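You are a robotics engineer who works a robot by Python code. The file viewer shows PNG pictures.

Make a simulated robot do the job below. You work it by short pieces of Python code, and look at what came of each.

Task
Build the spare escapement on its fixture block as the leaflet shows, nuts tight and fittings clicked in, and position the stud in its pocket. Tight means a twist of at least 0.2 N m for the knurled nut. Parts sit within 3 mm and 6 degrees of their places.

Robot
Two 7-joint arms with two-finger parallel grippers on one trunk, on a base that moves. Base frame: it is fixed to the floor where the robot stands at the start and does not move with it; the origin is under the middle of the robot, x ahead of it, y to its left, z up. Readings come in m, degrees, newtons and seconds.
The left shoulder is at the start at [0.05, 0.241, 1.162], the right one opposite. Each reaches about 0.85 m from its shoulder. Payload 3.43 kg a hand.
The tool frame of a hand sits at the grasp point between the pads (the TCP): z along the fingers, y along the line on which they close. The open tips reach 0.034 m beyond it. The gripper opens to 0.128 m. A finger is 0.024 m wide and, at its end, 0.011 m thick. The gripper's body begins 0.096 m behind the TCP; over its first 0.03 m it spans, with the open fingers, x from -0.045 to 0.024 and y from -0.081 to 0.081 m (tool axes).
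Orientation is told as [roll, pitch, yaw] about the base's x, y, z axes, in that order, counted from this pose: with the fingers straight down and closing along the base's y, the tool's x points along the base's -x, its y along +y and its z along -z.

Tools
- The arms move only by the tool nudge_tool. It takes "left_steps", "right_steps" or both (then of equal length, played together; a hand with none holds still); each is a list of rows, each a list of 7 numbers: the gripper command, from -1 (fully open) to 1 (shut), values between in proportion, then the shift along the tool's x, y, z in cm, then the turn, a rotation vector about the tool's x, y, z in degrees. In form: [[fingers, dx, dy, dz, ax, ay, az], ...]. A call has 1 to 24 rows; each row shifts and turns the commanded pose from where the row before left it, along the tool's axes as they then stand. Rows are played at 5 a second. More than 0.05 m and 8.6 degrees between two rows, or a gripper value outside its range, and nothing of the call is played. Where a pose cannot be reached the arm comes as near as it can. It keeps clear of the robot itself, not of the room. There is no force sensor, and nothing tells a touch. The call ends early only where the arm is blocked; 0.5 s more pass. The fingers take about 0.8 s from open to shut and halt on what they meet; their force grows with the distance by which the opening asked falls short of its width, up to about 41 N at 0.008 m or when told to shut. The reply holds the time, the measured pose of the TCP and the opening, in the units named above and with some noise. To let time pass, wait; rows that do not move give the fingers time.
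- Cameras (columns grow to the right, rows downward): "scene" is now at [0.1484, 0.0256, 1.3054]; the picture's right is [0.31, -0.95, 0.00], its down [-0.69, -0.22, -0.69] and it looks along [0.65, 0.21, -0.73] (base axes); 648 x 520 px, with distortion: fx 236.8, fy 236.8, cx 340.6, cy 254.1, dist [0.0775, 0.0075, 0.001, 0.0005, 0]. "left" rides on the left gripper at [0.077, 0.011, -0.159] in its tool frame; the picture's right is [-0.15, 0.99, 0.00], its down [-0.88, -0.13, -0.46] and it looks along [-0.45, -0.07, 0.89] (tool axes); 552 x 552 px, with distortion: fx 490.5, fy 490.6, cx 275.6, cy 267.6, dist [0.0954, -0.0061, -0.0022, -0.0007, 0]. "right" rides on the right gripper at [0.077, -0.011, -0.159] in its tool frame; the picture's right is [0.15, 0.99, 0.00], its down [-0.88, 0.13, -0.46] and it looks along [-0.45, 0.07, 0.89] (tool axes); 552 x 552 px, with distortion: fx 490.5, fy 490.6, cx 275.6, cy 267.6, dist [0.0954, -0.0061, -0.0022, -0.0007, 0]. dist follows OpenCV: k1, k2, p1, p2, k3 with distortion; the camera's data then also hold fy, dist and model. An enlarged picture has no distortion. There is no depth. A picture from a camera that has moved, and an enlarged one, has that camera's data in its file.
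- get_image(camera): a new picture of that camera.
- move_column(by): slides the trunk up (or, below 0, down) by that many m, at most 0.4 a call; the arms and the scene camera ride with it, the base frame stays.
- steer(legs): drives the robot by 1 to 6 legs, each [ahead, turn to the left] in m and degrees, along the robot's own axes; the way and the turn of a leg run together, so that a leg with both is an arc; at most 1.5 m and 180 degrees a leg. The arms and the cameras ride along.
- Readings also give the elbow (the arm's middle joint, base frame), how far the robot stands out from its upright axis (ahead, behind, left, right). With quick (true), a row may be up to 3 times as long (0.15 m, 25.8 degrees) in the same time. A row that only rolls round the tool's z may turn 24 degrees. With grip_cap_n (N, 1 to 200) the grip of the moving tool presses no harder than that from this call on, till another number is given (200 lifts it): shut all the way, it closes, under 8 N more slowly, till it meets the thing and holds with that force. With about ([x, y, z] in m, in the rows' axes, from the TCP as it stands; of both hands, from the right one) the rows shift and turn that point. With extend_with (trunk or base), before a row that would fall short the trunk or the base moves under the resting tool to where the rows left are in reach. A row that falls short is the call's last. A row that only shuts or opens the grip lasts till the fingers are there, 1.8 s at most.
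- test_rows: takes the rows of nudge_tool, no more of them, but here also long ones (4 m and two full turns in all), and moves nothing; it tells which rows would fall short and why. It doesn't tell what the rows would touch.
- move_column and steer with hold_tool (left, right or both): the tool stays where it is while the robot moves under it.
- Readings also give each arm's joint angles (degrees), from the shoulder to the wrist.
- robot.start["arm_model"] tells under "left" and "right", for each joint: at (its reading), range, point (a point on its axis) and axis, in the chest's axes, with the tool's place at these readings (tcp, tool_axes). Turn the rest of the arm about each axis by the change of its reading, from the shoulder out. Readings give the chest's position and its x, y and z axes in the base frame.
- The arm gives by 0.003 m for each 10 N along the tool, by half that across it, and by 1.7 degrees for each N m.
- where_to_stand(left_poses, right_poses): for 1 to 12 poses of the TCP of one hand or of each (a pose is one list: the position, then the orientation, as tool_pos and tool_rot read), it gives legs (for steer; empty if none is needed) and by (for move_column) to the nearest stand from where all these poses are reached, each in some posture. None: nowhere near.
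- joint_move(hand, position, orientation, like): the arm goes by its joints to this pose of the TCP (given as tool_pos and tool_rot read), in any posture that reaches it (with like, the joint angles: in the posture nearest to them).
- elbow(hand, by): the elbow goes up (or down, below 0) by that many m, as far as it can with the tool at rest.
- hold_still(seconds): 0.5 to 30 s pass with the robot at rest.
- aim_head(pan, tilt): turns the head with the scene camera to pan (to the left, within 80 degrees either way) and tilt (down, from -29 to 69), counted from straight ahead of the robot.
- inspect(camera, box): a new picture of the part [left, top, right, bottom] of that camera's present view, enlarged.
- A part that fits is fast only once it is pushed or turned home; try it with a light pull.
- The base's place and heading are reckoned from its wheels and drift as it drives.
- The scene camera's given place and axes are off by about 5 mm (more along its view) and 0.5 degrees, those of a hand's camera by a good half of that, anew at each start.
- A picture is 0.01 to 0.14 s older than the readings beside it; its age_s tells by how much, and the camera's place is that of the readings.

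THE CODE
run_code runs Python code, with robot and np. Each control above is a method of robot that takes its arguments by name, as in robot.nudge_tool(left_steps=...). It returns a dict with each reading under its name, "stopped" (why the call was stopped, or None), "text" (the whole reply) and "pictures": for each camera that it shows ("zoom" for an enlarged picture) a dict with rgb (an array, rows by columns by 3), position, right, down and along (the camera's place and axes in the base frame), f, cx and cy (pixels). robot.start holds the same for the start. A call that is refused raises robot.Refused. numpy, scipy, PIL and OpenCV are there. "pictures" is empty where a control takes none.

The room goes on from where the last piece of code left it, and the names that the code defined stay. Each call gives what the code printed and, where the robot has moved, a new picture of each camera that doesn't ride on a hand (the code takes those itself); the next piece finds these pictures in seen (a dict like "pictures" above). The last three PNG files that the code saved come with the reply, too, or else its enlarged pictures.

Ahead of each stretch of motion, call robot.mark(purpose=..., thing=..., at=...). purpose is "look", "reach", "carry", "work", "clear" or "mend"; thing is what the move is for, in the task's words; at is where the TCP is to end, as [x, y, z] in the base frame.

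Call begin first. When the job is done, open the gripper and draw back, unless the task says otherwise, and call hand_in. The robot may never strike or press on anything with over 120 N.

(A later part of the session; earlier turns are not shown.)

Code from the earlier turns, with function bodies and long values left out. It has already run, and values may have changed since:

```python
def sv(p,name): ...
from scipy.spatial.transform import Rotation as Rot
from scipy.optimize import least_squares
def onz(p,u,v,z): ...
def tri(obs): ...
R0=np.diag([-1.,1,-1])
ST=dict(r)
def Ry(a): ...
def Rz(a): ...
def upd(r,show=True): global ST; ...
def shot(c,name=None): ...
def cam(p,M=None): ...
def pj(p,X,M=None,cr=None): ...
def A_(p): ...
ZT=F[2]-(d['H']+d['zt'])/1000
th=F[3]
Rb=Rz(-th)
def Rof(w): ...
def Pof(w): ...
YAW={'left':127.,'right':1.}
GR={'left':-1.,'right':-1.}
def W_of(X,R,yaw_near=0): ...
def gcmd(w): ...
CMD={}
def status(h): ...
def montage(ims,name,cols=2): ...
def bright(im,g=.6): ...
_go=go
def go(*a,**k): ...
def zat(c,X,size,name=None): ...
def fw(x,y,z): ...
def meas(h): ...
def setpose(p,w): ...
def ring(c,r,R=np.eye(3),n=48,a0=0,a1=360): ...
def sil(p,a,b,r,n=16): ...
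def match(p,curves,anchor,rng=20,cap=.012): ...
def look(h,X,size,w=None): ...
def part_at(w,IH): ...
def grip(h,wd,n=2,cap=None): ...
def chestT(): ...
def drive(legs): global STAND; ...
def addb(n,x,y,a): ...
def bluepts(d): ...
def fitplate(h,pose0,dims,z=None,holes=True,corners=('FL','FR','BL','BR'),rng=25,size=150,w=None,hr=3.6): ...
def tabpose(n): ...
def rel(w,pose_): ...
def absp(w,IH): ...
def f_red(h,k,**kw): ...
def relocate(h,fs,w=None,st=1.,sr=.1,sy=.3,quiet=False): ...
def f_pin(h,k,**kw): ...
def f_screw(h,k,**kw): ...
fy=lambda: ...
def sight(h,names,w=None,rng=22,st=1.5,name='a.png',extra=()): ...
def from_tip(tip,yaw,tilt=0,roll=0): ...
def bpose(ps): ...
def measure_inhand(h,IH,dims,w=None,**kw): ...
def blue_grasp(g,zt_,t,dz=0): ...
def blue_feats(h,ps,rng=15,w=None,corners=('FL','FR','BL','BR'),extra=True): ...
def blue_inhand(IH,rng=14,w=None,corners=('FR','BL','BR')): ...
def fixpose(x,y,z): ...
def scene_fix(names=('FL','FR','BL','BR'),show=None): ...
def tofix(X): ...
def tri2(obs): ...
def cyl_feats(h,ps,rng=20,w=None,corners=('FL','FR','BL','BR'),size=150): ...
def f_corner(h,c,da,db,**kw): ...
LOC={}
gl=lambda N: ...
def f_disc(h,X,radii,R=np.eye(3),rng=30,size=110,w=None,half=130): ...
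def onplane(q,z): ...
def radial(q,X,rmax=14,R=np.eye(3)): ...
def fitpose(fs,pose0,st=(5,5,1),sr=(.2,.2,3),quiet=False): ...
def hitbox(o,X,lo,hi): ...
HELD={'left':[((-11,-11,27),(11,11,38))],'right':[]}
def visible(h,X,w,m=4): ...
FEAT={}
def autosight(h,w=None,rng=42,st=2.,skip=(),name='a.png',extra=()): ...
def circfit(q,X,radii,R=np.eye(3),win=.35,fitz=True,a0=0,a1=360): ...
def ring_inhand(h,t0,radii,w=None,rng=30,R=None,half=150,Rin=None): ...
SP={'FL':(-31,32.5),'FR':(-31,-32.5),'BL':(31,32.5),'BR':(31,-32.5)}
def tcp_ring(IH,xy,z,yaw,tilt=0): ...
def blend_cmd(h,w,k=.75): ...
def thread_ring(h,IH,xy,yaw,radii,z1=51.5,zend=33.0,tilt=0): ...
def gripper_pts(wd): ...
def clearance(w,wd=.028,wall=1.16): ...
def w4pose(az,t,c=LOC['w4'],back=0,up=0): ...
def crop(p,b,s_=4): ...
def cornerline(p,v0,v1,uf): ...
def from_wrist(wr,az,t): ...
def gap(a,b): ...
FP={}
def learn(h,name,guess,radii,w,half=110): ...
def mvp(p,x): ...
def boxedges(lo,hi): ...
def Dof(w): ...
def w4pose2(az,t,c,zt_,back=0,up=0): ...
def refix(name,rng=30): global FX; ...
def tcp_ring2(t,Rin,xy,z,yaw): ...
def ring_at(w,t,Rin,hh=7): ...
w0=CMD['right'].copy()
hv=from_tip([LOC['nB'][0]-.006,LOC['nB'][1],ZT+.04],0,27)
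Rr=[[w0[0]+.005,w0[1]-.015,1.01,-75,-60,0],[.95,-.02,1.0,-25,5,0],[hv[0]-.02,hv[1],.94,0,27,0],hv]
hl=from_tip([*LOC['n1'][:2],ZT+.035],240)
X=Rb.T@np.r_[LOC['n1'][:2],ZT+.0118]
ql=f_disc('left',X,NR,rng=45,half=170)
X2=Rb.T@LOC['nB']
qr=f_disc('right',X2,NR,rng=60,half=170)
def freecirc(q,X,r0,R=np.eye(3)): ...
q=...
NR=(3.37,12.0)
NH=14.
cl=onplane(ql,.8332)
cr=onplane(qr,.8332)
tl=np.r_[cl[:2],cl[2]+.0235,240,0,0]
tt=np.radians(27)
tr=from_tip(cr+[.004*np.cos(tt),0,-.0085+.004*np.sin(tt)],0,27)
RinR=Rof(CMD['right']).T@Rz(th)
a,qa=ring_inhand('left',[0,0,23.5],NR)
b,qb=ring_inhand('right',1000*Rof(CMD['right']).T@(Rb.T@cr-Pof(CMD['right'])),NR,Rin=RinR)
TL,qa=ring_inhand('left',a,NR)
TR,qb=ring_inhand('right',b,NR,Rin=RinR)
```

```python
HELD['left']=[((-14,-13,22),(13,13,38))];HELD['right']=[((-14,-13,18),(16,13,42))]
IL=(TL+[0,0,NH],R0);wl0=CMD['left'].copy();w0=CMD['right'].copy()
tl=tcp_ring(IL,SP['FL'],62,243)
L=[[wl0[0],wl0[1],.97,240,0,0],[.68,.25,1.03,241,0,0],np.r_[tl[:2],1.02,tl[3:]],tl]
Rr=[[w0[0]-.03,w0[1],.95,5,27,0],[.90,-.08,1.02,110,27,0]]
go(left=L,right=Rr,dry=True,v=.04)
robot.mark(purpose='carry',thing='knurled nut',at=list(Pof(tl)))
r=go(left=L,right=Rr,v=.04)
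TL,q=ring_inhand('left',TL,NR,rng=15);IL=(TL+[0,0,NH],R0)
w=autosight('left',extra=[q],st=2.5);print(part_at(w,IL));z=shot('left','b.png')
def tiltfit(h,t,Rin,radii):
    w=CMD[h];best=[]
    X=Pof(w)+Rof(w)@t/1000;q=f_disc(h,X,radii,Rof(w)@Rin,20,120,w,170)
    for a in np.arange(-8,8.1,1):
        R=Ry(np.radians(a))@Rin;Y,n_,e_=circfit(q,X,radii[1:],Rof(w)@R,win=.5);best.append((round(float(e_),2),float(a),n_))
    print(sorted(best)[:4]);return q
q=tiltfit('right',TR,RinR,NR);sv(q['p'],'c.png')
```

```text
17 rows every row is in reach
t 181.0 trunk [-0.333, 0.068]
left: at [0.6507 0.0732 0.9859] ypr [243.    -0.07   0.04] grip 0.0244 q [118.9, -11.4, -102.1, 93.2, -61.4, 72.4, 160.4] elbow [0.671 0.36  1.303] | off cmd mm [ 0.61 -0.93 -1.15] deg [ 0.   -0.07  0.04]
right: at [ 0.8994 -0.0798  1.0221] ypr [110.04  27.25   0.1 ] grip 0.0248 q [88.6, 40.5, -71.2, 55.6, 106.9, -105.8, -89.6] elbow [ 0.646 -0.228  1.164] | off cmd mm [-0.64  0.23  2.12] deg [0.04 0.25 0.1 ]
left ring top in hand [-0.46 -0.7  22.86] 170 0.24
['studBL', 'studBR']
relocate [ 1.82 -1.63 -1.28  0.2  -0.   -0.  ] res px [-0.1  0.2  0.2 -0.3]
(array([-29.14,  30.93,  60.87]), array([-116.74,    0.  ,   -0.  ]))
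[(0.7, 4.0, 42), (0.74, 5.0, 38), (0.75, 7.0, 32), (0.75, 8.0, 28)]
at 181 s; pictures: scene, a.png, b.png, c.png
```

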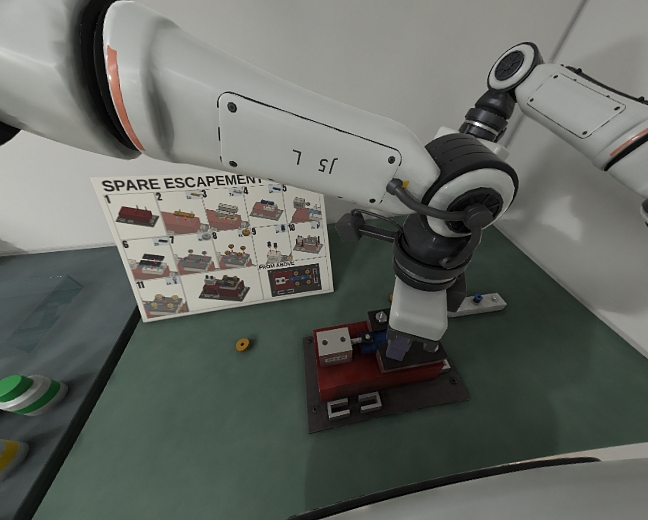

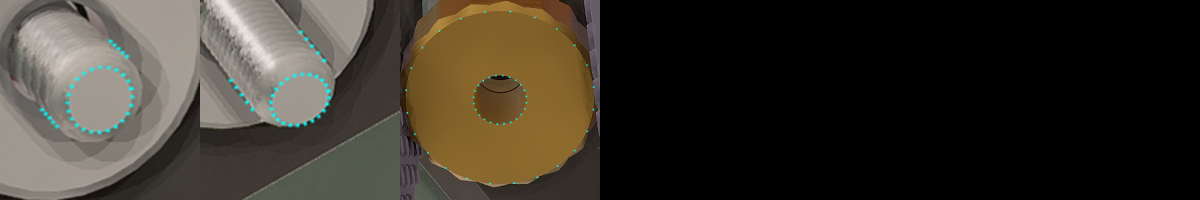

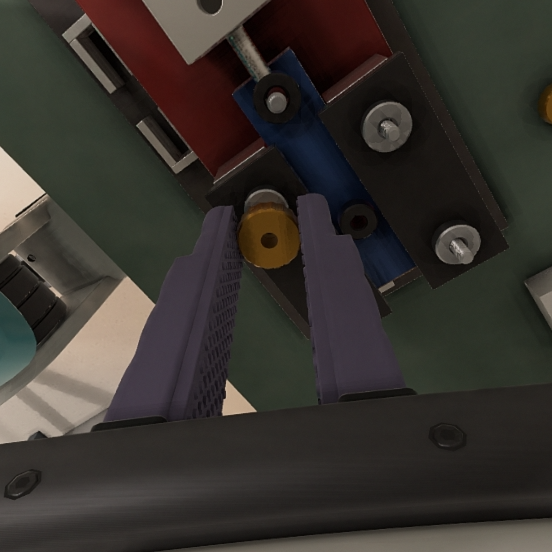

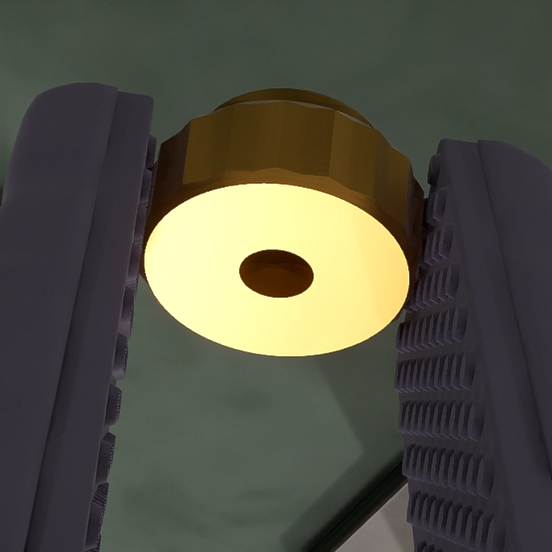

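```python
import inspect as _i
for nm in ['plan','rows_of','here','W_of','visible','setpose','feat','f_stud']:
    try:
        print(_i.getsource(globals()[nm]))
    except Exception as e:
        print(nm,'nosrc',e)
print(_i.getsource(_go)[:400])
print(HELD, TL, IL, NR, NH, list(FEAT))
p=shot('left','a.png')
z=look('left',fw(-31,32.5,60),200); sv(z,'b.png')
z=zat('scene',fw(-31,32.5,60),110,'c.png')
```

```text
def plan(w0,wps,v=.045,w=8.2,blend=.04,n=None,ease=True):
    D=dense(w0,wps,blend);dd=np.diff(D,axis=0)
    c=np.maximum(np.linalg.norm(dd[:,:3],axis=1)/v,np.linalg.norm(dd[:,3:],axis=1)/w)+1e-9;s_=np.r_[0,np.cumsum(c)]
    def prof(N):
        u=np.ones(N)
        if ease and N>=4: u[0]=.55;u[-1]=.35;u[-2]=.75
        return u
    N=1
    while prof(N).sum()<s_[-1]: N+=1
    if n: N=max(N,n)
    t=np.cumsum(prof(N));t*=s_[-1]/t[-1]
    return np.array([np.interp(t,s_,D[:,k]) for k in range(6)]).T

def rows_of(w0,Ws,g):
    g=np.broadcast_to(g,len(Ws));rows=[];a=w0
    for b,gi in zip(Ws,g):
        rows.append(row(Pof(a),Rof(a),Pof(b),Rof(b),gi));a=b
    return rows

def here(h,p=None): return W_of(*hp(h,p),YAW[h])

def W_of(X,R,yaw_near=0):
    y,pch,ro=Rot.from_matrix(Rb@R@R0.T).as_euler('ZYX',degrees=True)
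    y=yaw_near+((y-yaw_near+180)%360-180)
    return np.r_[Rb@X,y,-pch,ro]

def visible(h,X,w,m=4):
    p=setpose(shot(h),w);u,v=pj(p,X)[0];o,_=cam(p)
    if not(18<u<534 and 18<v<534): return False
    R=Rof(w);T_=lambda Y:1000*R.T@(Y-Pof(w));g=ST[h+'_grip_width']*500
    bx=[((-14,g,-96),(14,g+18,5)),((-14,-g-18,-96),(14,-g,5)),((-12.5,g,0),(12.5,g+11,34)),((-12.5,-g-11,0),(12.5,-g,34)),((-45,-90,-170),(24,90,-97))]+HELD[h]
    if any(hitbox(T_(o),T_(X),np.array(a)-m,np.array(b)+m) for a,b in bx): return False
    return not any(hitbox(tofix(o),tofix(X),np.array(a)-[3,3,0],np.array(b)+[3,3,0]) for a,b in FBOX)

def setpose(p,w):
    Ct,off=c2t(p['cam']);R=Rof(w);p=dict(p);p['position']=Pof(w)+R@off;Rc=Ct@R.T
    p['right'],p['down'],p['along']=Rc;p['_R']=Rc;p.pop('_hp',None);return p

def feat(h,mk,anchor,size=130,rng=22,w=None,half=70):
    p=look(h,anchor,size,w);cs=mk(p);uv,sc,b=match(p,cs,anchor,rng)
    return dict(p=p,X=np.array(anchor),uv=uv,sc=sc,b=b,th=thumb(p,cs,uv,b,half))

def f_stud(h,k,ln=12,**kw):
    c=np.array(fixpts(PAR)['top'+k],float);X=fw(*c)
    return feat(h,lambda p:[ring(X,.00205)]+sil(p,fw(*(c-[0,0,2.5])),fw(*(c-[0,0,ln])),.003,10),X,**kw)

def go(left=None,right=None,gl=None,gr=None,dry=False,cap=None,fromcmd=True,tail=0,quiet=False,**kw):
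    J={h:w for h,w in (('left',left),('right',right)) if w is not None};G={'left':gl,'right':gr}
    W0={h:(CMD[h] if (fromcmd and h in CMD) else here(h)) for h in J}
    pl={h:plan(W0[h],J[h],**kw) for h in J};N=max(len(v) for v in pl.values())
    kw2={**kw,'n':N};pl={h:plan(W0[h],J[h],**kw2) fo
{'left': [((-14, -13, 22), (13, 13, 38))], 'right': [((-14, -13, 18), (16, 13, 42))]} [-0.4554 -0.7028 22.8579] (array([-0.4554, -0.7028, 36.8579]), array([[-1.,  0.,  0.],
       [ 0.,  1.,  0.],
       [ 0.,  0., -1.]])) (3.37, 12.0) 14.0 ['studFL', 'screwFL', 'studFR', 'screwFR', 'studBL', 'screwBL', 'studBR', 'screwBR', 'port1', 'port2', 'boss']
at 181 s; pictures: a.png, b.png, c.png
```

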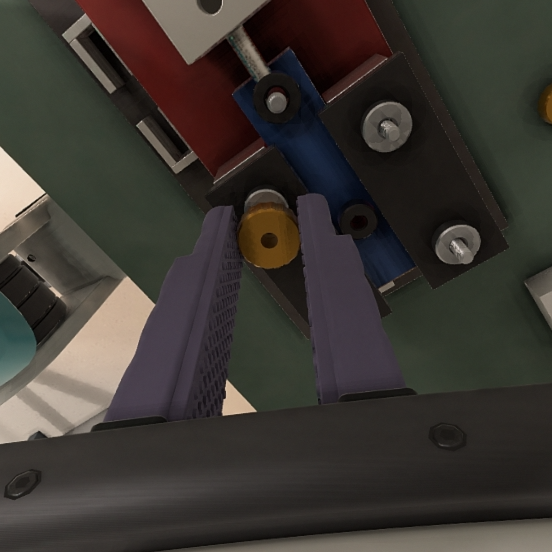

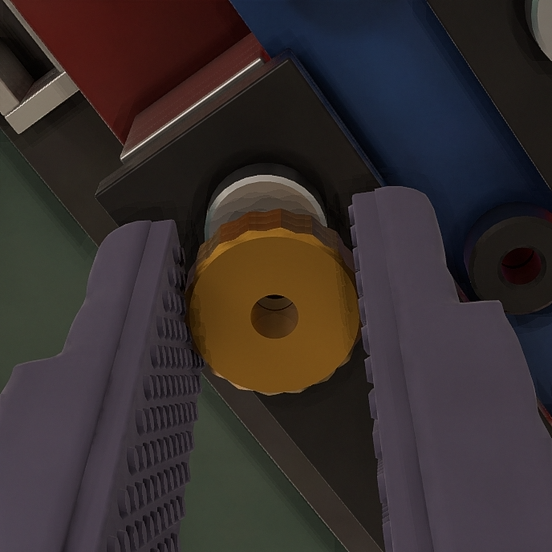

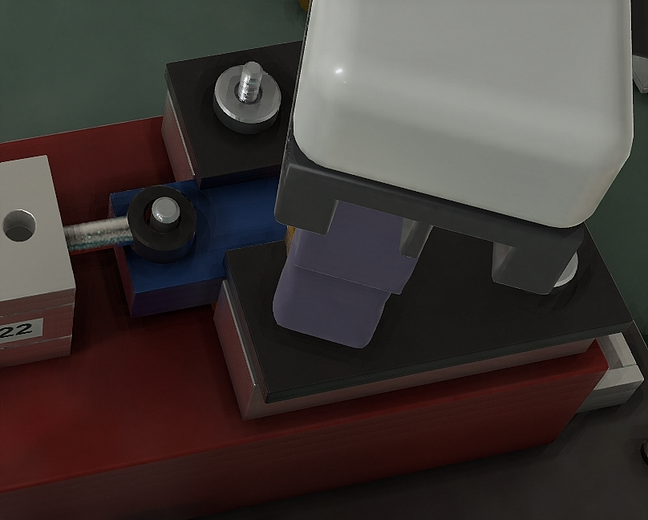

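```python
fs=[FEAT[k][1]('left',rng=10,w=w) for k in ['studBL','studBR','boss']]
t,q=ring_inhand('left',TL,NR,rng=10)
w2=relocate('left',fs,CMD['left'],st=2.)
print(w2, part_at(w2,(t+[0,0,NH],R0)), meas('left'))
montage([f['th'] for f in fs]+[q['th']],'a.png',4)
print(FP)
```

```text
left ring top in hand [-0.46 -0.7  22.87] 170 0.24
relocate [ 1.81 -1.42 -1.02  0.15 -0.02 -0.01] res px [ 0.1  0.8  0.5 -0.4 -4.3 -7.4]
[  0.6519   0.0727   0.986  243.1468  -0.0212  -0.01  ] (array([-29.15,  31.15,  61.12]), array([-116.8 ,    0.02,   -0.01])) [  0.6509   0.073    0.9856 242.9523  -0.0339   0.0709]
{'port1': array([  0.55, 138.7 ,  46.8 ]), 'port2': array([  0.5, 108.9,  46.8]), 'boss': array([-0.38,  0.12, 34.  ]), 'spin': array([-0.54, 67.41, 42.  ])}
at 181 s; pictures: a.png
```

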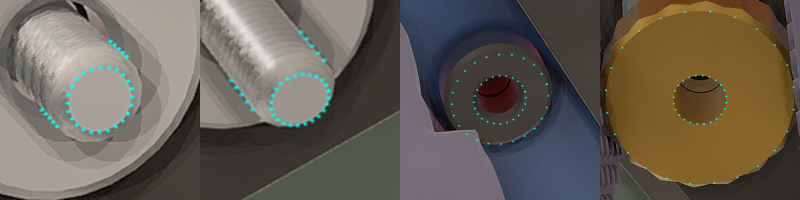

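```python
h='left'
blend_cmd(h,w2,.8)
robot.mark(purpose='carry',thing='knurled nut',at=list(Pof(tcp_ring(IL,(-31,32.5),55,243))))
go(left=[tcp_ring(IL,(-31,32.5),58.5,243)],v=.003)
def nsight(h,ks=None,t0=None,name='a.png',rng=20,w=None):
    w=CMD[h] if w is None else w
    fs=[FEAT[k][1](h,rng=rng,w=w) for k in ks]
    w1=relocate(h,fs,w,st=2.)
    t,q=ring_inhand(h,t0,NR,rng=15)
    print('nut bottom',part_at(w1,(t+[0,0,NH],R0))[0])
    montage([f['th'] for f in fs]+[q['th']],name,5)
    return w1,t
w,t=nsight('left',['studBL','studBR'],TL)
```

```text
t 181.7 trunk [-0.333, 0.068]
left: at [0.6496 0.0741 0.9827] ypr [242.94   0.05   0.03] grip 0.0244 q [118.9, -11.2, -102.3, 93.8, -61.6, 72.1, 160.8] elbow [0.671 0.361 1.301] | off cmd mm [-0.42  0.05 -0.74] deg [-0.06  0.05  0.03]
relocate [ 0.45 -0.71  0.62  0.2   0.    0.  ] res px [-0.2  0.1  0.2 -0.1]
left ring top in hand [-0.45 -0.7  22.85] 172 0.25
nut bottom [-30.54  31.79  59.13]
at 182 s; pictures: scene, a.png
```

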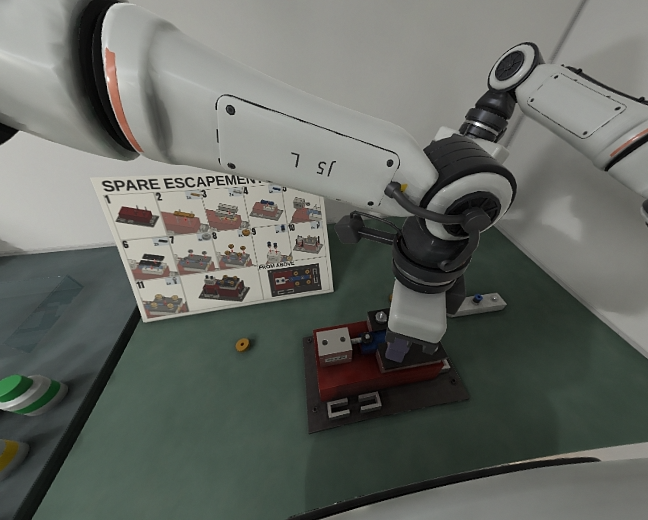

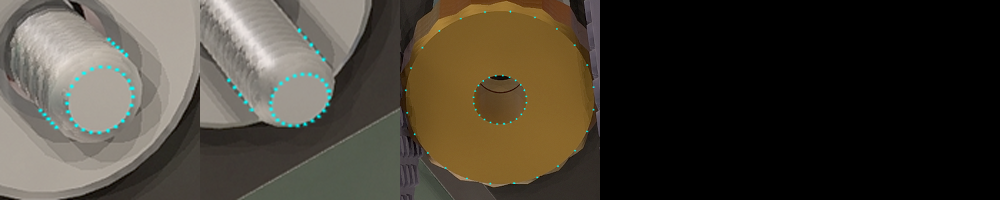

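```python
blend_cmd('left',w,.8)
go(left=[tcp_ring(IL,(-31,32.5),53.0,243)],v=.003)
w,t=nsight('left',['studBL','studBR'],TL)
```

```text
t 182.6 trunk [-0.333, 0.068]
left: at [0.6481 0.0736 0.9765] ypr [242.95  -0.12   0.02] grip 0.0244 q [118.4, -11.5, -102.9, 94.1, -62.1, 71.4, 161.0] elbow [0.673 0.362 1.3  ] | off cmd mm [-1.9  -0.41 -1.38] deg [-0.05 -0.12  0.02]
relocate [-0.14 -0.34 -0.1   0.17  0.   -0.  ] res px [-0.1  0.1  0.2 -0.1]
left ring top in hand [-0.47 -0.71 22.9 ] 170 0.24
nut bottom [-31.15  32.15  52.86]
at 183 s; pictures: scene, a.png
```

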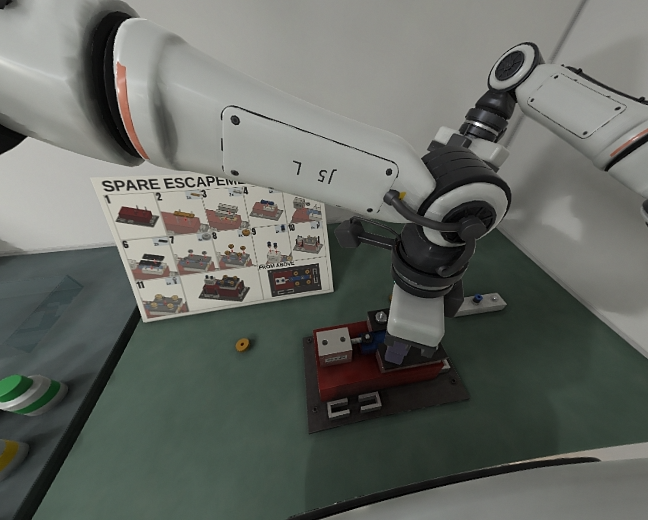

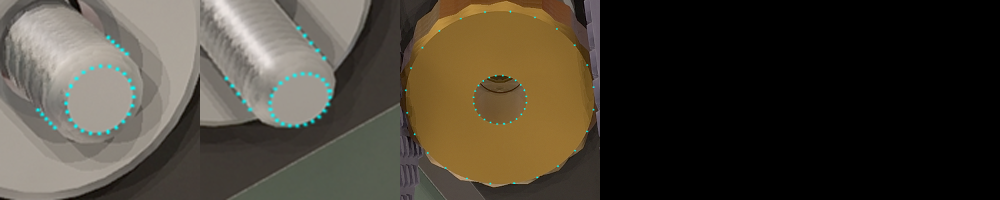

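```python
blend_cmd('left',w,.5)
go(left=[tcp_ring(IL,(-31,32.5),49.5,243)],v=.003)
w,t=nsight('left',['studBL','studBR'],TL)
```

```text
t 183.3 trunk [-0.333, 0.068]
left: at [0.6499 0.0741 0.9739] ypr [242.93  -0.06   0.14] grip 0.0244 q [118.2, -11.4, -103.3, 94.4, -62.5, 70.9, 161.2] elbow [0.671 0.36  1.3  ] | off cmd mm [-0.13  0.13 -0.52] deg [-0.07 -0.06  0.14]
relocate [ 0.13  0.72 -0.21  0.18  0.   -0.  ] res px [-0.1  0.1  0.2 -0.1]
left ring top in hand [-0.46 -0.7  22.89] 171 0.3
nut bottom [-30.88  33.21  49.26]
at 183 s; pictures: scene, a.png
```

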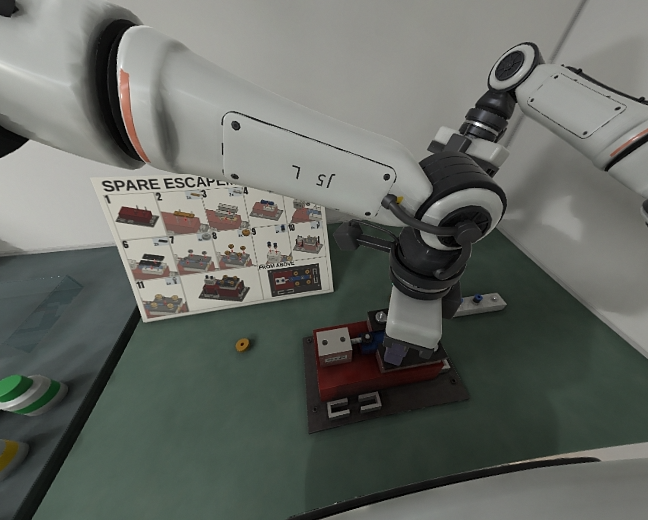

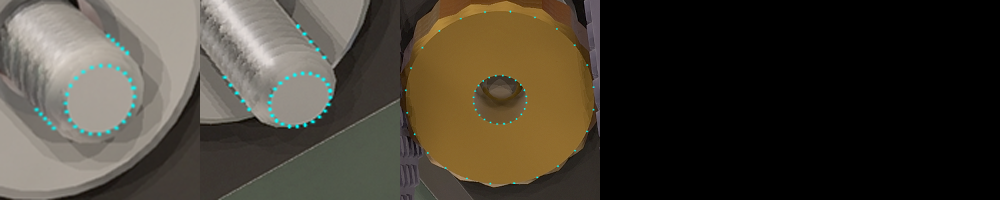

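```python
blend_cmd('left',w,.3)
go(left=[tcp_ring(IL,(-31,32.5),45.5,243)],v=.003)
w,t=nsight('left',['studBL','studBR'],TL)
z=look('left',fw(-31,32.5,60),110); sv(z,'b.png')
```

```text
t 183.9 trunk [-0.333, 0.068]
left: at [0.6496 0.0743 0.9723] ypr [242.92   0.03   0.21] grip 0.0244 q [118.1, -11.5, -103.4, 94.5, -62.6, 70.7, 161.4] elbow [0.672 0.361 1.299] | off cmd mm [-0.38  0.32  1.89] deg [-0.08  0.03  0.21]
relocate [0.13 0.25 2.57 0.2  0.01 0.01] res px [-0.2 -0.   0.3  0.1]
left ring top in hand [-0.57 -0.73 23.08] 169 0.25
nut bottom [-30.95  32.65  47.85]
at 184 s; pictures: scene, a.png, b.png
```

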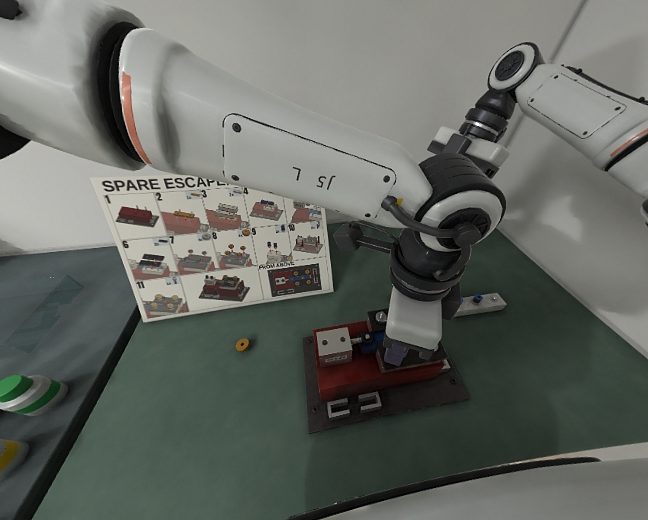

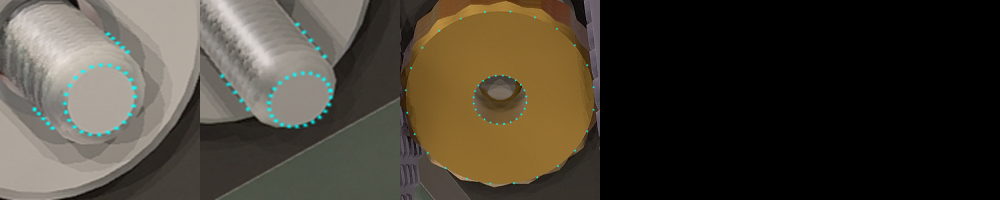

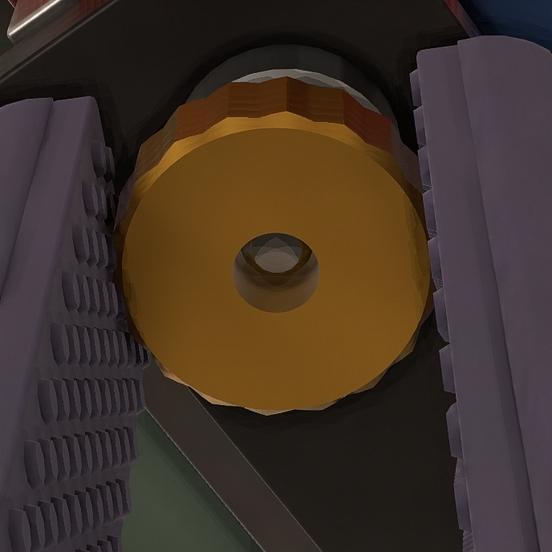

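```python
print(robot.start['arm_model']['left'].keys() if isinstance(robot.start['arm_model']['left'],dict) else 0)
am=robot.start['arm_model']['left']
print(str(am)[:1500])
rows=[[1,0,0,0,0,0,22]]*15
print(robot.test_rows(left_steps=rows)['text'])
```

```text
dict_keys(['at', 'range', 'point', 'axis', 'slides', 'tcp', 'tool_axes'])
{'at': [-20.31, 135.9, 50.53, 102.79, 136.5, -97.3, 44.46], 'range': [[-66.0, 170.0], [-23.0, 147.0], [-147.0, 147.0], [2.0, 144.0], [-164.0, 164.0], [-115.0, 115.0], [-172.0, 172.0]], 'point': [[0.05, 0.1768, 0.0], [0.05, 0.2412, 0.0], [0.0732, 0.3059, 0.0626], [0.1429, 0.4458, 0.2144], [0.2192, 0.3902, 0.241], [0.3636, 0.2485, 0.267], [0.3636, 0.2485, 0.212]], 'axis': [[0.0, -1.0, 0.0], [0.9378, 0.0, -0.3471], [-0.2493, -0.6959, -0.6735], [0.5705, 0.4565, -0.6828], [-0.708, 0.6947, -0.1271], [-0.7004, -0.7138, 0.0], [0.0, 0.0, 1.0]], 'slides': [False, False, False, False, False, False, False], 'tcp': [0.3637, 0.2485, 0.031], 'tool_axes': [[-1.0, 0.0, 0.0], [0.0, 1.0, 0.0], [0.0, 0.0, -1.0]]}
every row is in reach
at 184 s; pictures: scene
```

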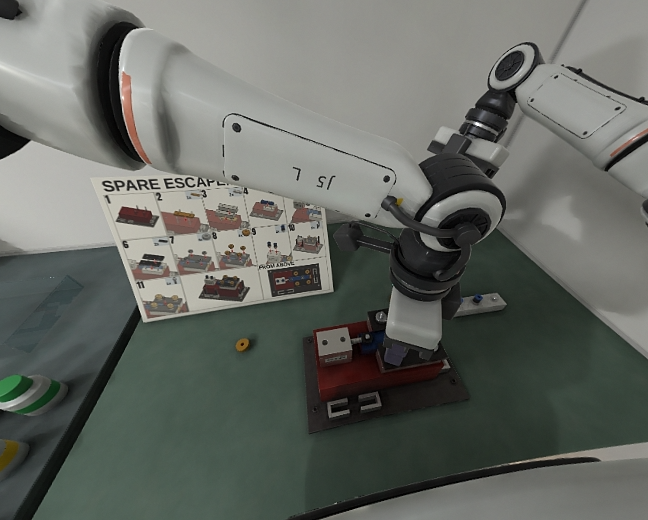

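```python
def roll_rows(deg,g,step=23.):
    n=int(np.ceil(abs(deg)/step+.6));u=np.ones(n)
    if n>=3: u[0]=.75;u[-1]=.65
    u*=deg/u.sum();g=np.broadcast_to(g,n)
    return [[float(gi),0,0,0,0,0,float(a)] for a,gi in zip(u,g)]
def play(quiet=False,cap=None,**R):
    """R: hand -> rows (vertical tool: rolls and z shifts), keeps CMD"""
    N=max(len(v) for v in R.values())
    R={h:list(v)+[[v[-1][0],0,0,0,0,0,0]]*(N-len(v)) for h,v in R.items()}
    nc=int(np.ceil(N/24));cuts=np.linspace(0,N,nc+1).round().astype(int)
    for a,b in zip(cuts[:-1],cuts[1:]):
        kw={'grip_cap_n':cap} if cap else {}
        r=upd(robot.nudge_tool(**{h+'_steps':v[a:b] for h,v in R.items()},**kw),False)
        for h,v in R.items():
            for x in v[a:b]:
                X=Pof(CMD[h])+Rof(CMD[h])@np.array(x[1:4])/100;Rn=Rof(CMD[h])@Rot.from_rotvec(np.radians(x[4:])).as_matrix()
                CMD[h]=W_of(X,Rn,CMD[h][3])
            YAW[h]=CMD[h][3];GR[h]=v[b-1][0]
        if r.get('stopped') or 'short' in r['text']: print(r['text']);break
    if not quiet:
        print('t',ST['time_s'])
        for h in R: status(h)
    return r
robot.mark(purpose='work',thing='knurled nut',at=list(Pof(CMD['left'])))
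r=play(left=roll_rows(320,1))
p=shot('left','b.png')
t,q=ring_inhand('left',TL,NR,rng=15);montage([q['th']],'a.png',1)
```

```text
t 187.3
left: at [0.6485 0.0738 0.9702] ypr [-77.45  -0.    -0.03] grip 0.0244 q [95.5, -9.7, -86.1, 94.3, -84.3, 92.6, -152.6] elbow [0.707 0.371 1.191] | off cmd mm [-1.55 -0.2  -0.2 ] deg [-0.45 -0.   -0.03]
left ring top in hand [-0.61 -0.76 23.14] 169 0.24
at 187 s; pictures: scene, b.png, a.png
```

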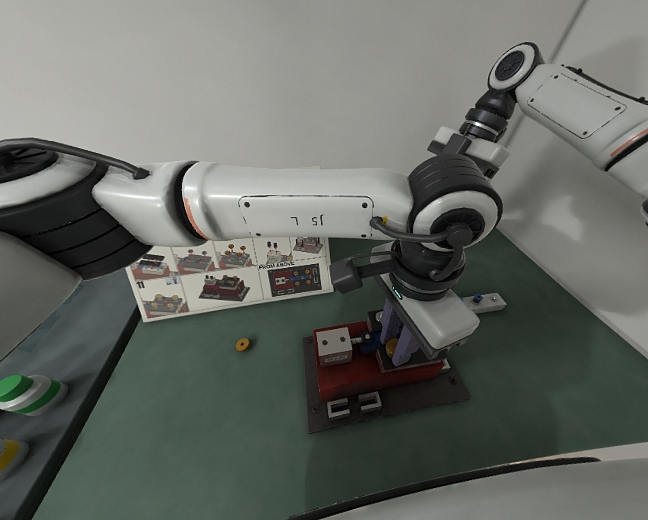

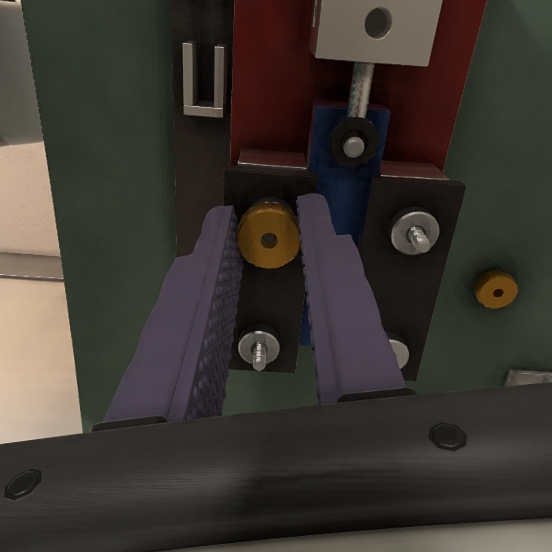

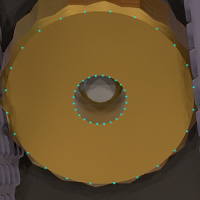

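```python
w,t=nsight('left',['studBL','studFR','port2'],TL)
print(CMD['left'])
```

```text
relocate [-0.21  0.47  0.97  0.07  0.02 -0.03] res px [ 0.2 -1.2 -0.4  0.5  0.1  0.3]
left ring top in hand [-0.61 -0.76 23.14] 169 0.23
nut bottom [-31.    32.27  46.19]
[  0.65     0.074    0.9704 -77.      -0.       0.    ]
at 187 s; pictures: a.png
```

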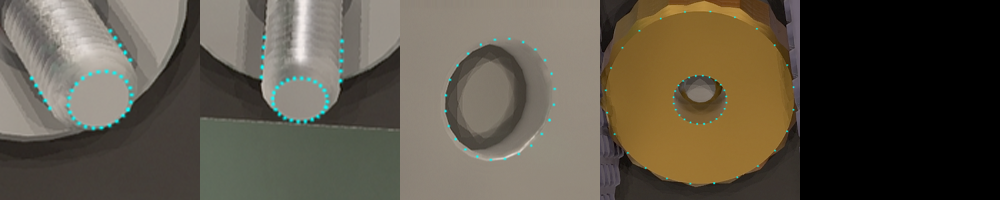

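```python
GO=gcmd(.034)
def stroke(h,back,fwd,dz=1.7,step=23.):
    rows=[[GO,0,0,0,0,0,0]]+roll_rows(-back,GO)+[[1,0,0,0,0,0,0]]
    r=play(quiet=True,**{h:rows})
    if r.get('stopped'): return r
    print('gripped',ST[h+'_grip_width'],'q7',ST[h+'_joint angles'][6])
    rows=[[1,0,0,dz/10,0,0,8]]+roll_rows(fwd-8,1,step)
    return play(**{h:rows})
blend_cmd('left',np.r_[w[:2],CMD['left'][2:]],.5)
r=stroke('left',315,320,1.5)
w,t=nsight('left',['studBL','studFR','port2'],TL)
```

```text
gripped 0.0247 q7 157.1
t 195.7
left: at [0.6483 0.075  0.9689] ypr [-82.35   0.03  -0.08] grip 0.0247 q [95.1, -9.5, -86.4, 94.6, -84.7, 92.3, -157.5] elbow [0.707 0.372 1.192] | off cmd mm [-1.59  0.77 -0.04] deg [-0.35  0.03 -0.08]
relocate [-0.18  0.9   0.13  0.04  0.03 -0.03] res px [-0.  -1.6 -0.3  0.7  0.2  0.3]
left ring top in hand [-1.3  -0.77 21.6 ] 169 0.22
nut bottom [-31.05  32.31  45.39]
at 196 s; pictures: scene, a.png
```

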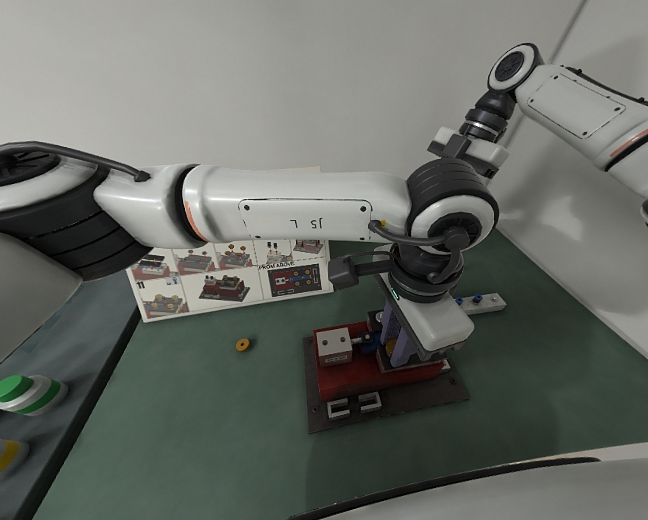

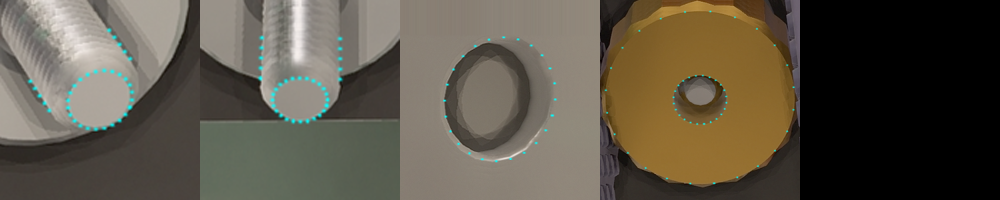

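```python
def stroke(h,back,fwd,dz=.9,step=23.,shift=(0,0,0),quiet=True):
    s=Rof(CMD[h]).T@Rb.T@np.array(shift,float)/10
    rows=[[GO,0,0,0,0,0,0],[GO,*s,0,0,-8]]+roll_rows(-(back-8),GO)+[[1,0,0,0,0,0,0]]
    r=play(quiet=True,**{h:rows})
    if r.get('stopped'): return r
    print('gripped',ST[h+'_grip_width'],'q7',ST[h+'_joint angles'][6])
    rows=[[1,0,0,dz/10,0,0,8]]+roll_rows(fwd-8,1,step)
    return play(**{h:rows})
r=stroke('left',325,325,.9,shift=(-.3,-.5,1.0))
w,t=nsight('left',['studBL','studFR','port2'],TL)
if not r.get('stopped'):
    r=stroke('left',325,325,.9)
    w,t=nsight('left',['studBL','studFR','port2'],TL)
if not r.get('stopped'):
    r=stroke('left',325,325,.9)
    w,t=nsight('left',['studBL','studFR','port2'],TL)
z=look('left',fw(-31,32.5,56),110,w); sv(z,'b.png')
```

```text
gripped 0.0246 q7 161.8
t 204.2
left: at [0.6493 0.0748 0.9677] ypr [-82.22   0.16  -0.03] grip 0.0246 q [95.1, -9.6, -86.5, 94.5, -84.8, 92.2, -157.4] elbow [0.704 0.369 1.192] | off cmd mm [-0.27  1.08 -1.29] deg [-0.22  0.16 -0.03]
relocate [ 0.24  0.35 -0.47  0.09  0.02 -0.02] res px [ 0.3 -2.5 -0.4  0.4  0.   0.4]
left ring top in hand [-0.35 -0.76 22.05] 169 0.19
nut bottom [-31.04  32.2   44.44]
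gripped 0.0246 q7 161.9
t 213.0
left: at [0.6488 0.0746 0.9692] ypr [-82.54  -0.04   0.01] grip 0.0246 q [95.1, -9.7, -86.3, 94.5, -84.8, 92.5, -157.7] elbow [0.707 0.372 1.191] | off cmd mm [-0.78  0.84  1.14] deg [-0.54 -0.04  0.01]
relocate [ 0.26  0.49  0.28 -0.23  0.02 -0.02] res px [ 0.2 -1.2 -0.5  0.5  0.2  0.4]
left ring top in hand [-0.43 -0.75 22.91] 160 0.22
nut bottom [-31.02  32.27  43.43]
gripped 0.0248 q7 162.0
t 221.5
left: at [0.6489 0.0743 0.9664] ypr [-81.86   0.21   0.21] grip 0.0248 q [95.1, -9.6, -86.3, 94.7, -84.9, 92.5, -156.8] elbow [0.706 0.372 1.189] | off cmd mm [-0.69  0.52 -0.76] deg [0.14 0.21 0.21]
relocate [ 0.15  0.98  0.02  0.48  0.02 -0.03] res px [ 0.2 -1.  -0.2  0.5  0.   0.3]
left ring top in hand [-0.87 -0.74 21.98] 169 0.19
nut bottom [-31.04  32.31  43.2 ]
at 221 s; pictures: scene, a.png, b.png
```

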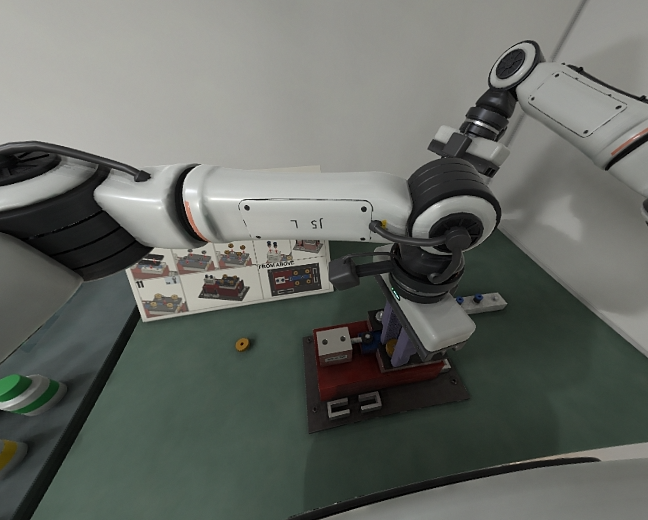

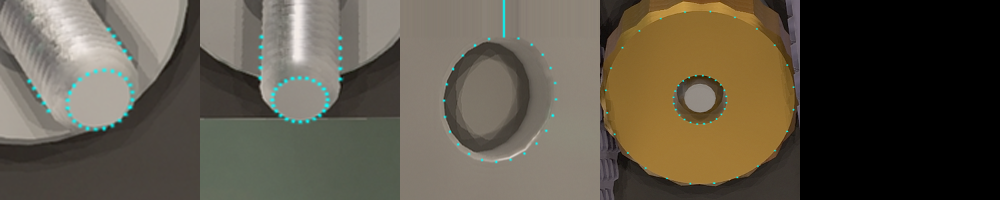

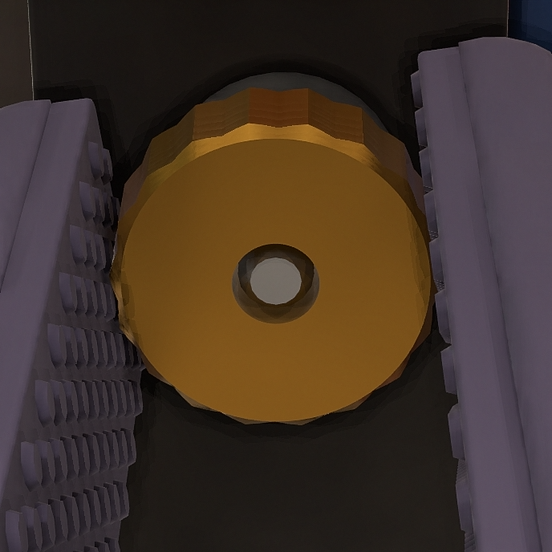

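```python
import cv2
def yawdiff(pa,pb,h,z0=34):
    """rigid motion of the hand about the vertical between two pictures, from tracked points on the fixture"""
    ga=cv2.cvtColor(pa['rgb'],cv2.COLOR_RGB2GRAY);gb=cv2.cvtColor(pb['rgb'],cv2.COLOR_RGB2GRAY)
    m=np.full(ga.shape,255,np.uint8);m[380:]=0;cv2.fillPoly(m,[np.array([[190,185],[345,180],[430,400],[60,440]])],0)
    P=cv2.goodFeaturesToTrack(ga,200,.02,8,mask=m);Q,st_,er=cv2.calcOpticalFlowPyrLK(ga,gb,P,None,winSize=(17,17),maxLevel=2)
    P=P[st_[:,0]==1,0];Q=Q[st_[:,0]==1,0];w0=CMD[h]
    pa2=setpose(pa,w0);X=np.array([onz(pa2,*uv,fw(0,0,z0)[2]) for uv in P])
    def f(x): return np.r_[(pj(setpose(pb,w0+x*[.001,.001,.001,1,1,1]),X)-Q).ravel()/.2,x[4:]/.1]
    r=least_squares(f,np.zeros(6),loss='cauchy');print('hand moved mm/deg',np.round(r.x,2),len(P),np.median(np.abs(r.fun))*.2);return r.x
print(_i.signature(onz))
pa=shot('left');qa=list(ST['left_joint angles'])
grip('left',.034,n=1)
pb=shot('left');print(qa,ST['left_joint angles'])
try: yawdiff(pa,pb,'left')
except Exception as e: print('ERR',e)
w,t=nsight('left',['studBL','studFR','port2'],TL)
z=zat('scene',fw(-31,32.5,48),60,'b.png')
```

```text
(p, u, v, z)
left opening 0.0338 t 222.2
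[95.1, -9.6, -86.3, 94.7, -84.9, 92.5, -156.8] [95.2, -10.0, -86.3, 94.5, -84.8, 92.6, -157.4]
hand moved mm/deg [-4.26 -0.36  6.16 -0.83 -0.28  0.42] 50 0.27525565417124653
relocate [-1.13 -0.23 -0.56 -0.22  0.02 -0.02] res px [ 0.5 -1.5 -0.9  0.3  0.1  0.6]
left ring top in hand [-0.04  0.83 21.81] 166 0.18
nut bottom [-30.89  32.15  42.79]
at 222 s; pictures: scene, a.png, b.png
```

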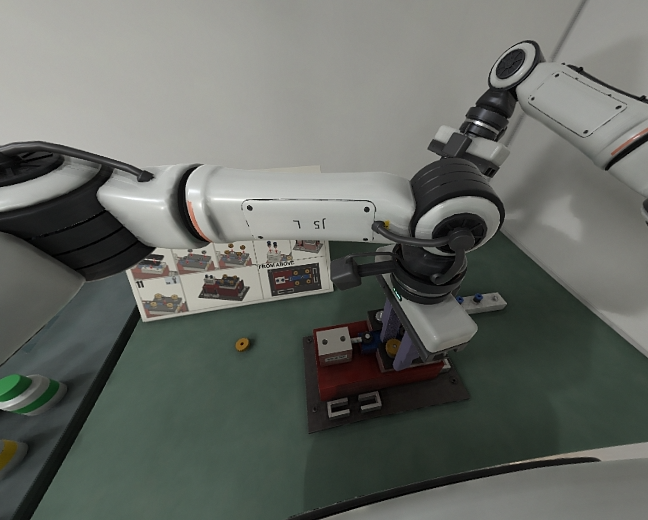

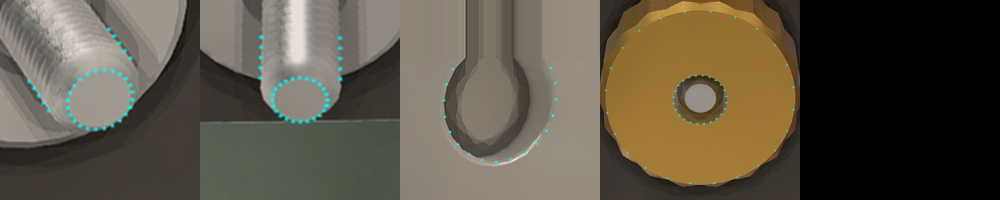

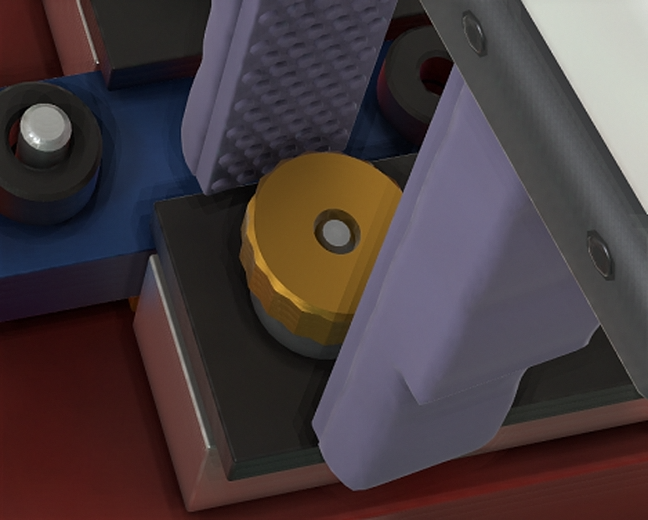

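```python
h='right'
print(TR,RinR)
X=Pof(CMD[h])+Rof(CMD[h])@TR/1000
p=shot(h,'a.png')
z=look(h,X,92);sv(z,'b.png')
```

```text
[-0.5817  0.3156 26.9283] [[-0.891 -0.    -0.454]
 [ 0.     1.     0.   ]
 [ 0.454  0.    -0.891]]
at 222 s; pictures: a.png, b.png
```

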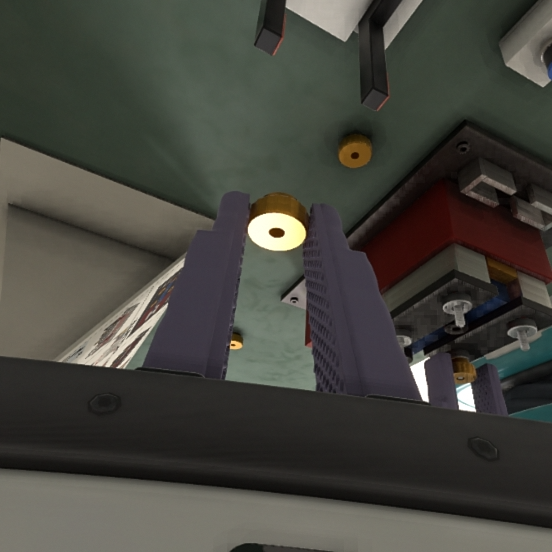

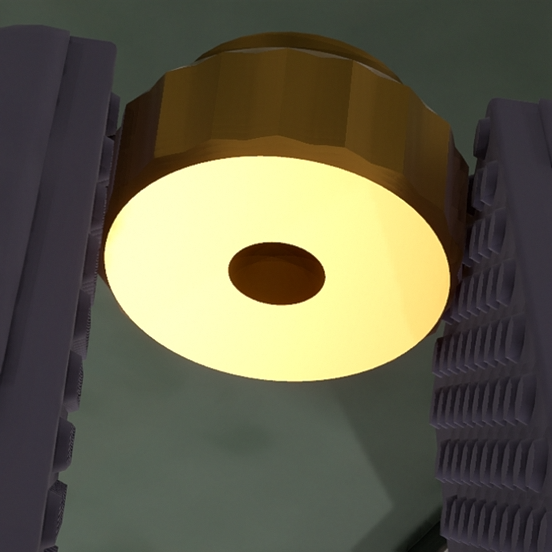

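```python
from skimage import measure as _m
```

```text
Traceback (most recent call last):
  File "code141", line 1, in <module>
    from skimage import measure as _m
ModuleNotFoundError: No module named 'skimage'
at 222 s; pictures: none, as the robot has not moved
```

```python
h='right'
g=z['rgb'][...,1].astype(float)
up=cv2.resize(g,None,fx=4,fy=4,interpolation=cv2.INTER_CUBIC)
cs,hi=cv2.findContours((up>150).astype(np.uint8),cv2.RETR_CCOMP,cv2.CHAIN_APPROX_NONE)
cs=sorted(cs,key=len)[::-1][:2];C=[(c[:,0]+.5)/4-.5 for c in cs];print([len(c) for c in C])
Rt=Rof(CMD[h]);P0=Pof(CMD[h]);o,Rc=cam(z)
def rays(uv):
    d=np.c_[(uv[:,0]-z['cx'])/z['f'],(uv[:,1]-z['cy'])/z.get('fy',z['f']),np.ones(len(uv))]@Rc;return d
def f(x):
    c=P0+Rt@x[:3]/1000;n=(Rt@Rot.from_rotvec(np.radians([x[3],x[4],0])).as_matrix()@RinR)[:,2];out=[]
    for uv,r_ in zip(C,(12.,x[5])):
        d=rays(uv[::8]);Y=o+d*(((c-o)@n)/(d@n))[:,None];out.append(np.linalg.norm(Y-c,axis=1)*1000-r_)
    return np.concatenate(out)
r=least_squares(f,np.r_[TR,0,0,3.37],loss='soft_l1',f_scale=.05);print(np.round(r.x,2),np.std(r.fun))
```

```text
[3306, 931]
[-0.27  0.3  26.51 -0.83  0.35  3.39] 0.010815799969921217
at 222 s; pictures: none, as the robot has not moved
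```

```python
TR=np.array([-.27,.30,26.51])
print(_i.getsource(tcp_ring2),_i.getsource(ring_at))
def tcp_nut(t,Rin,xy,z,yaw): return tcp_ring2(t,Rin,xy,z+7,yaw)
wr=tcp_nut(TR,RinR,(31,-32.5),72,130);print(wr)
c=CMD['left']
L=[np.r_[c[:2],1.02,-78,0,0],[.725,.27,1.0,-10,0,0],[.759,.346,.905,20,0,0]]
go(left=L,right=[np.r_[.84,-.06,1.02,115,27,0],wr],gl=gcmd(.045),dry=True)
```

```text
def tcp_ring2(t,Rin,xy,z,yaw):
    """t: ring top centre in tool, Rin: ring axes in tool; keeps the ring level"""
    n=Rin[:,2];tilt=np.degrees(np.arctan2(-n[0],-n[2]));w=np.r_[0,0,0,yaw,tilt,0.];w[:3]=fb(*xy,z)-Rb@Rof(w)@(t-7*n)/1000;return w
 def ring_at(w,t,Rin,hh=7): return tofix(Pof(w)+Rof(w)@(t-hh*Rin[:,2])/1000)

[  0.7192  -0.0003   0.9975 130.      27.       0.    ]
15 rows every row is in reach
at 222 s; pictures: scene
```

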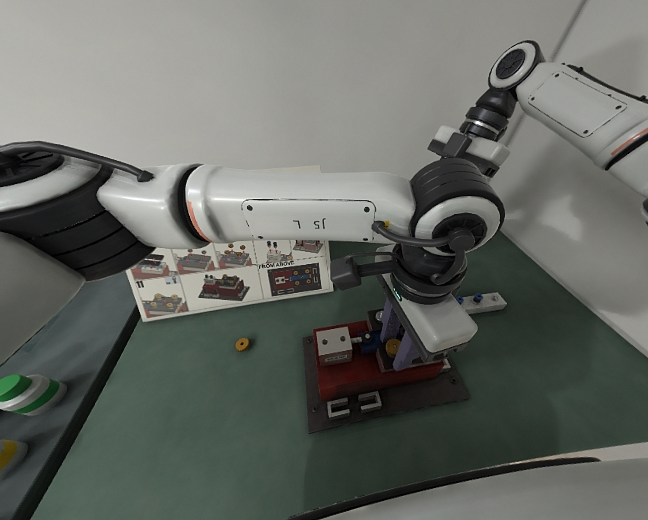

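```python
robot.mark(purpose='carry',thing='knurled nut',at=list(Pof(wr)))
r=go(left=L,right=[np.r_[.84,-.06,1.02,115,27,0],wr],gl=gcmd(.045),n=16,blend=.03)
HELD['left']=[]
shot('right','b.png');shot('left','c.png')
w=autosight('right',skip=('studFL','screwFL'),rng=35)
print(ring_at(w,TR,RinR,14))
```

```text
t 225.9 trunk [-0.333, 0.068]
left: at [0.759  0.3465 0.9056] ypr [19.46  0.18 -0.31] grip 0.0449 q [88.6, 40.8, -93.0, 114.1, -92.7, 86.7, -86.7] elbow [0.656 0.629 1.158] | off cmd mm [0.02 0.46 0.61] deg [-0.54  0.18 -0.31]
right: at [ 0.7177 -0.0008  0.9984] ypr [129.63  26.95   0.1 ] grip 0.0248 q [79.6, 57.1, -68.7, 108.2, 115.3, -97.9, -75.3] elbow [ 0.58  -0.291  1.139] | off cmd mm [-1.54 -0.45  0.83] deg [-0.37 -0.05  0.1 ]
['screwFR', 'screwBL']
relocate [-0.79  0.18 -0.21 -0.2  -0.    0.01] res px [-0.   0.1  0.  -0.1]
[ 30.24 -32.3   71.79]
at 226 s; pictures: scene, b.png, c.png, a.png
```

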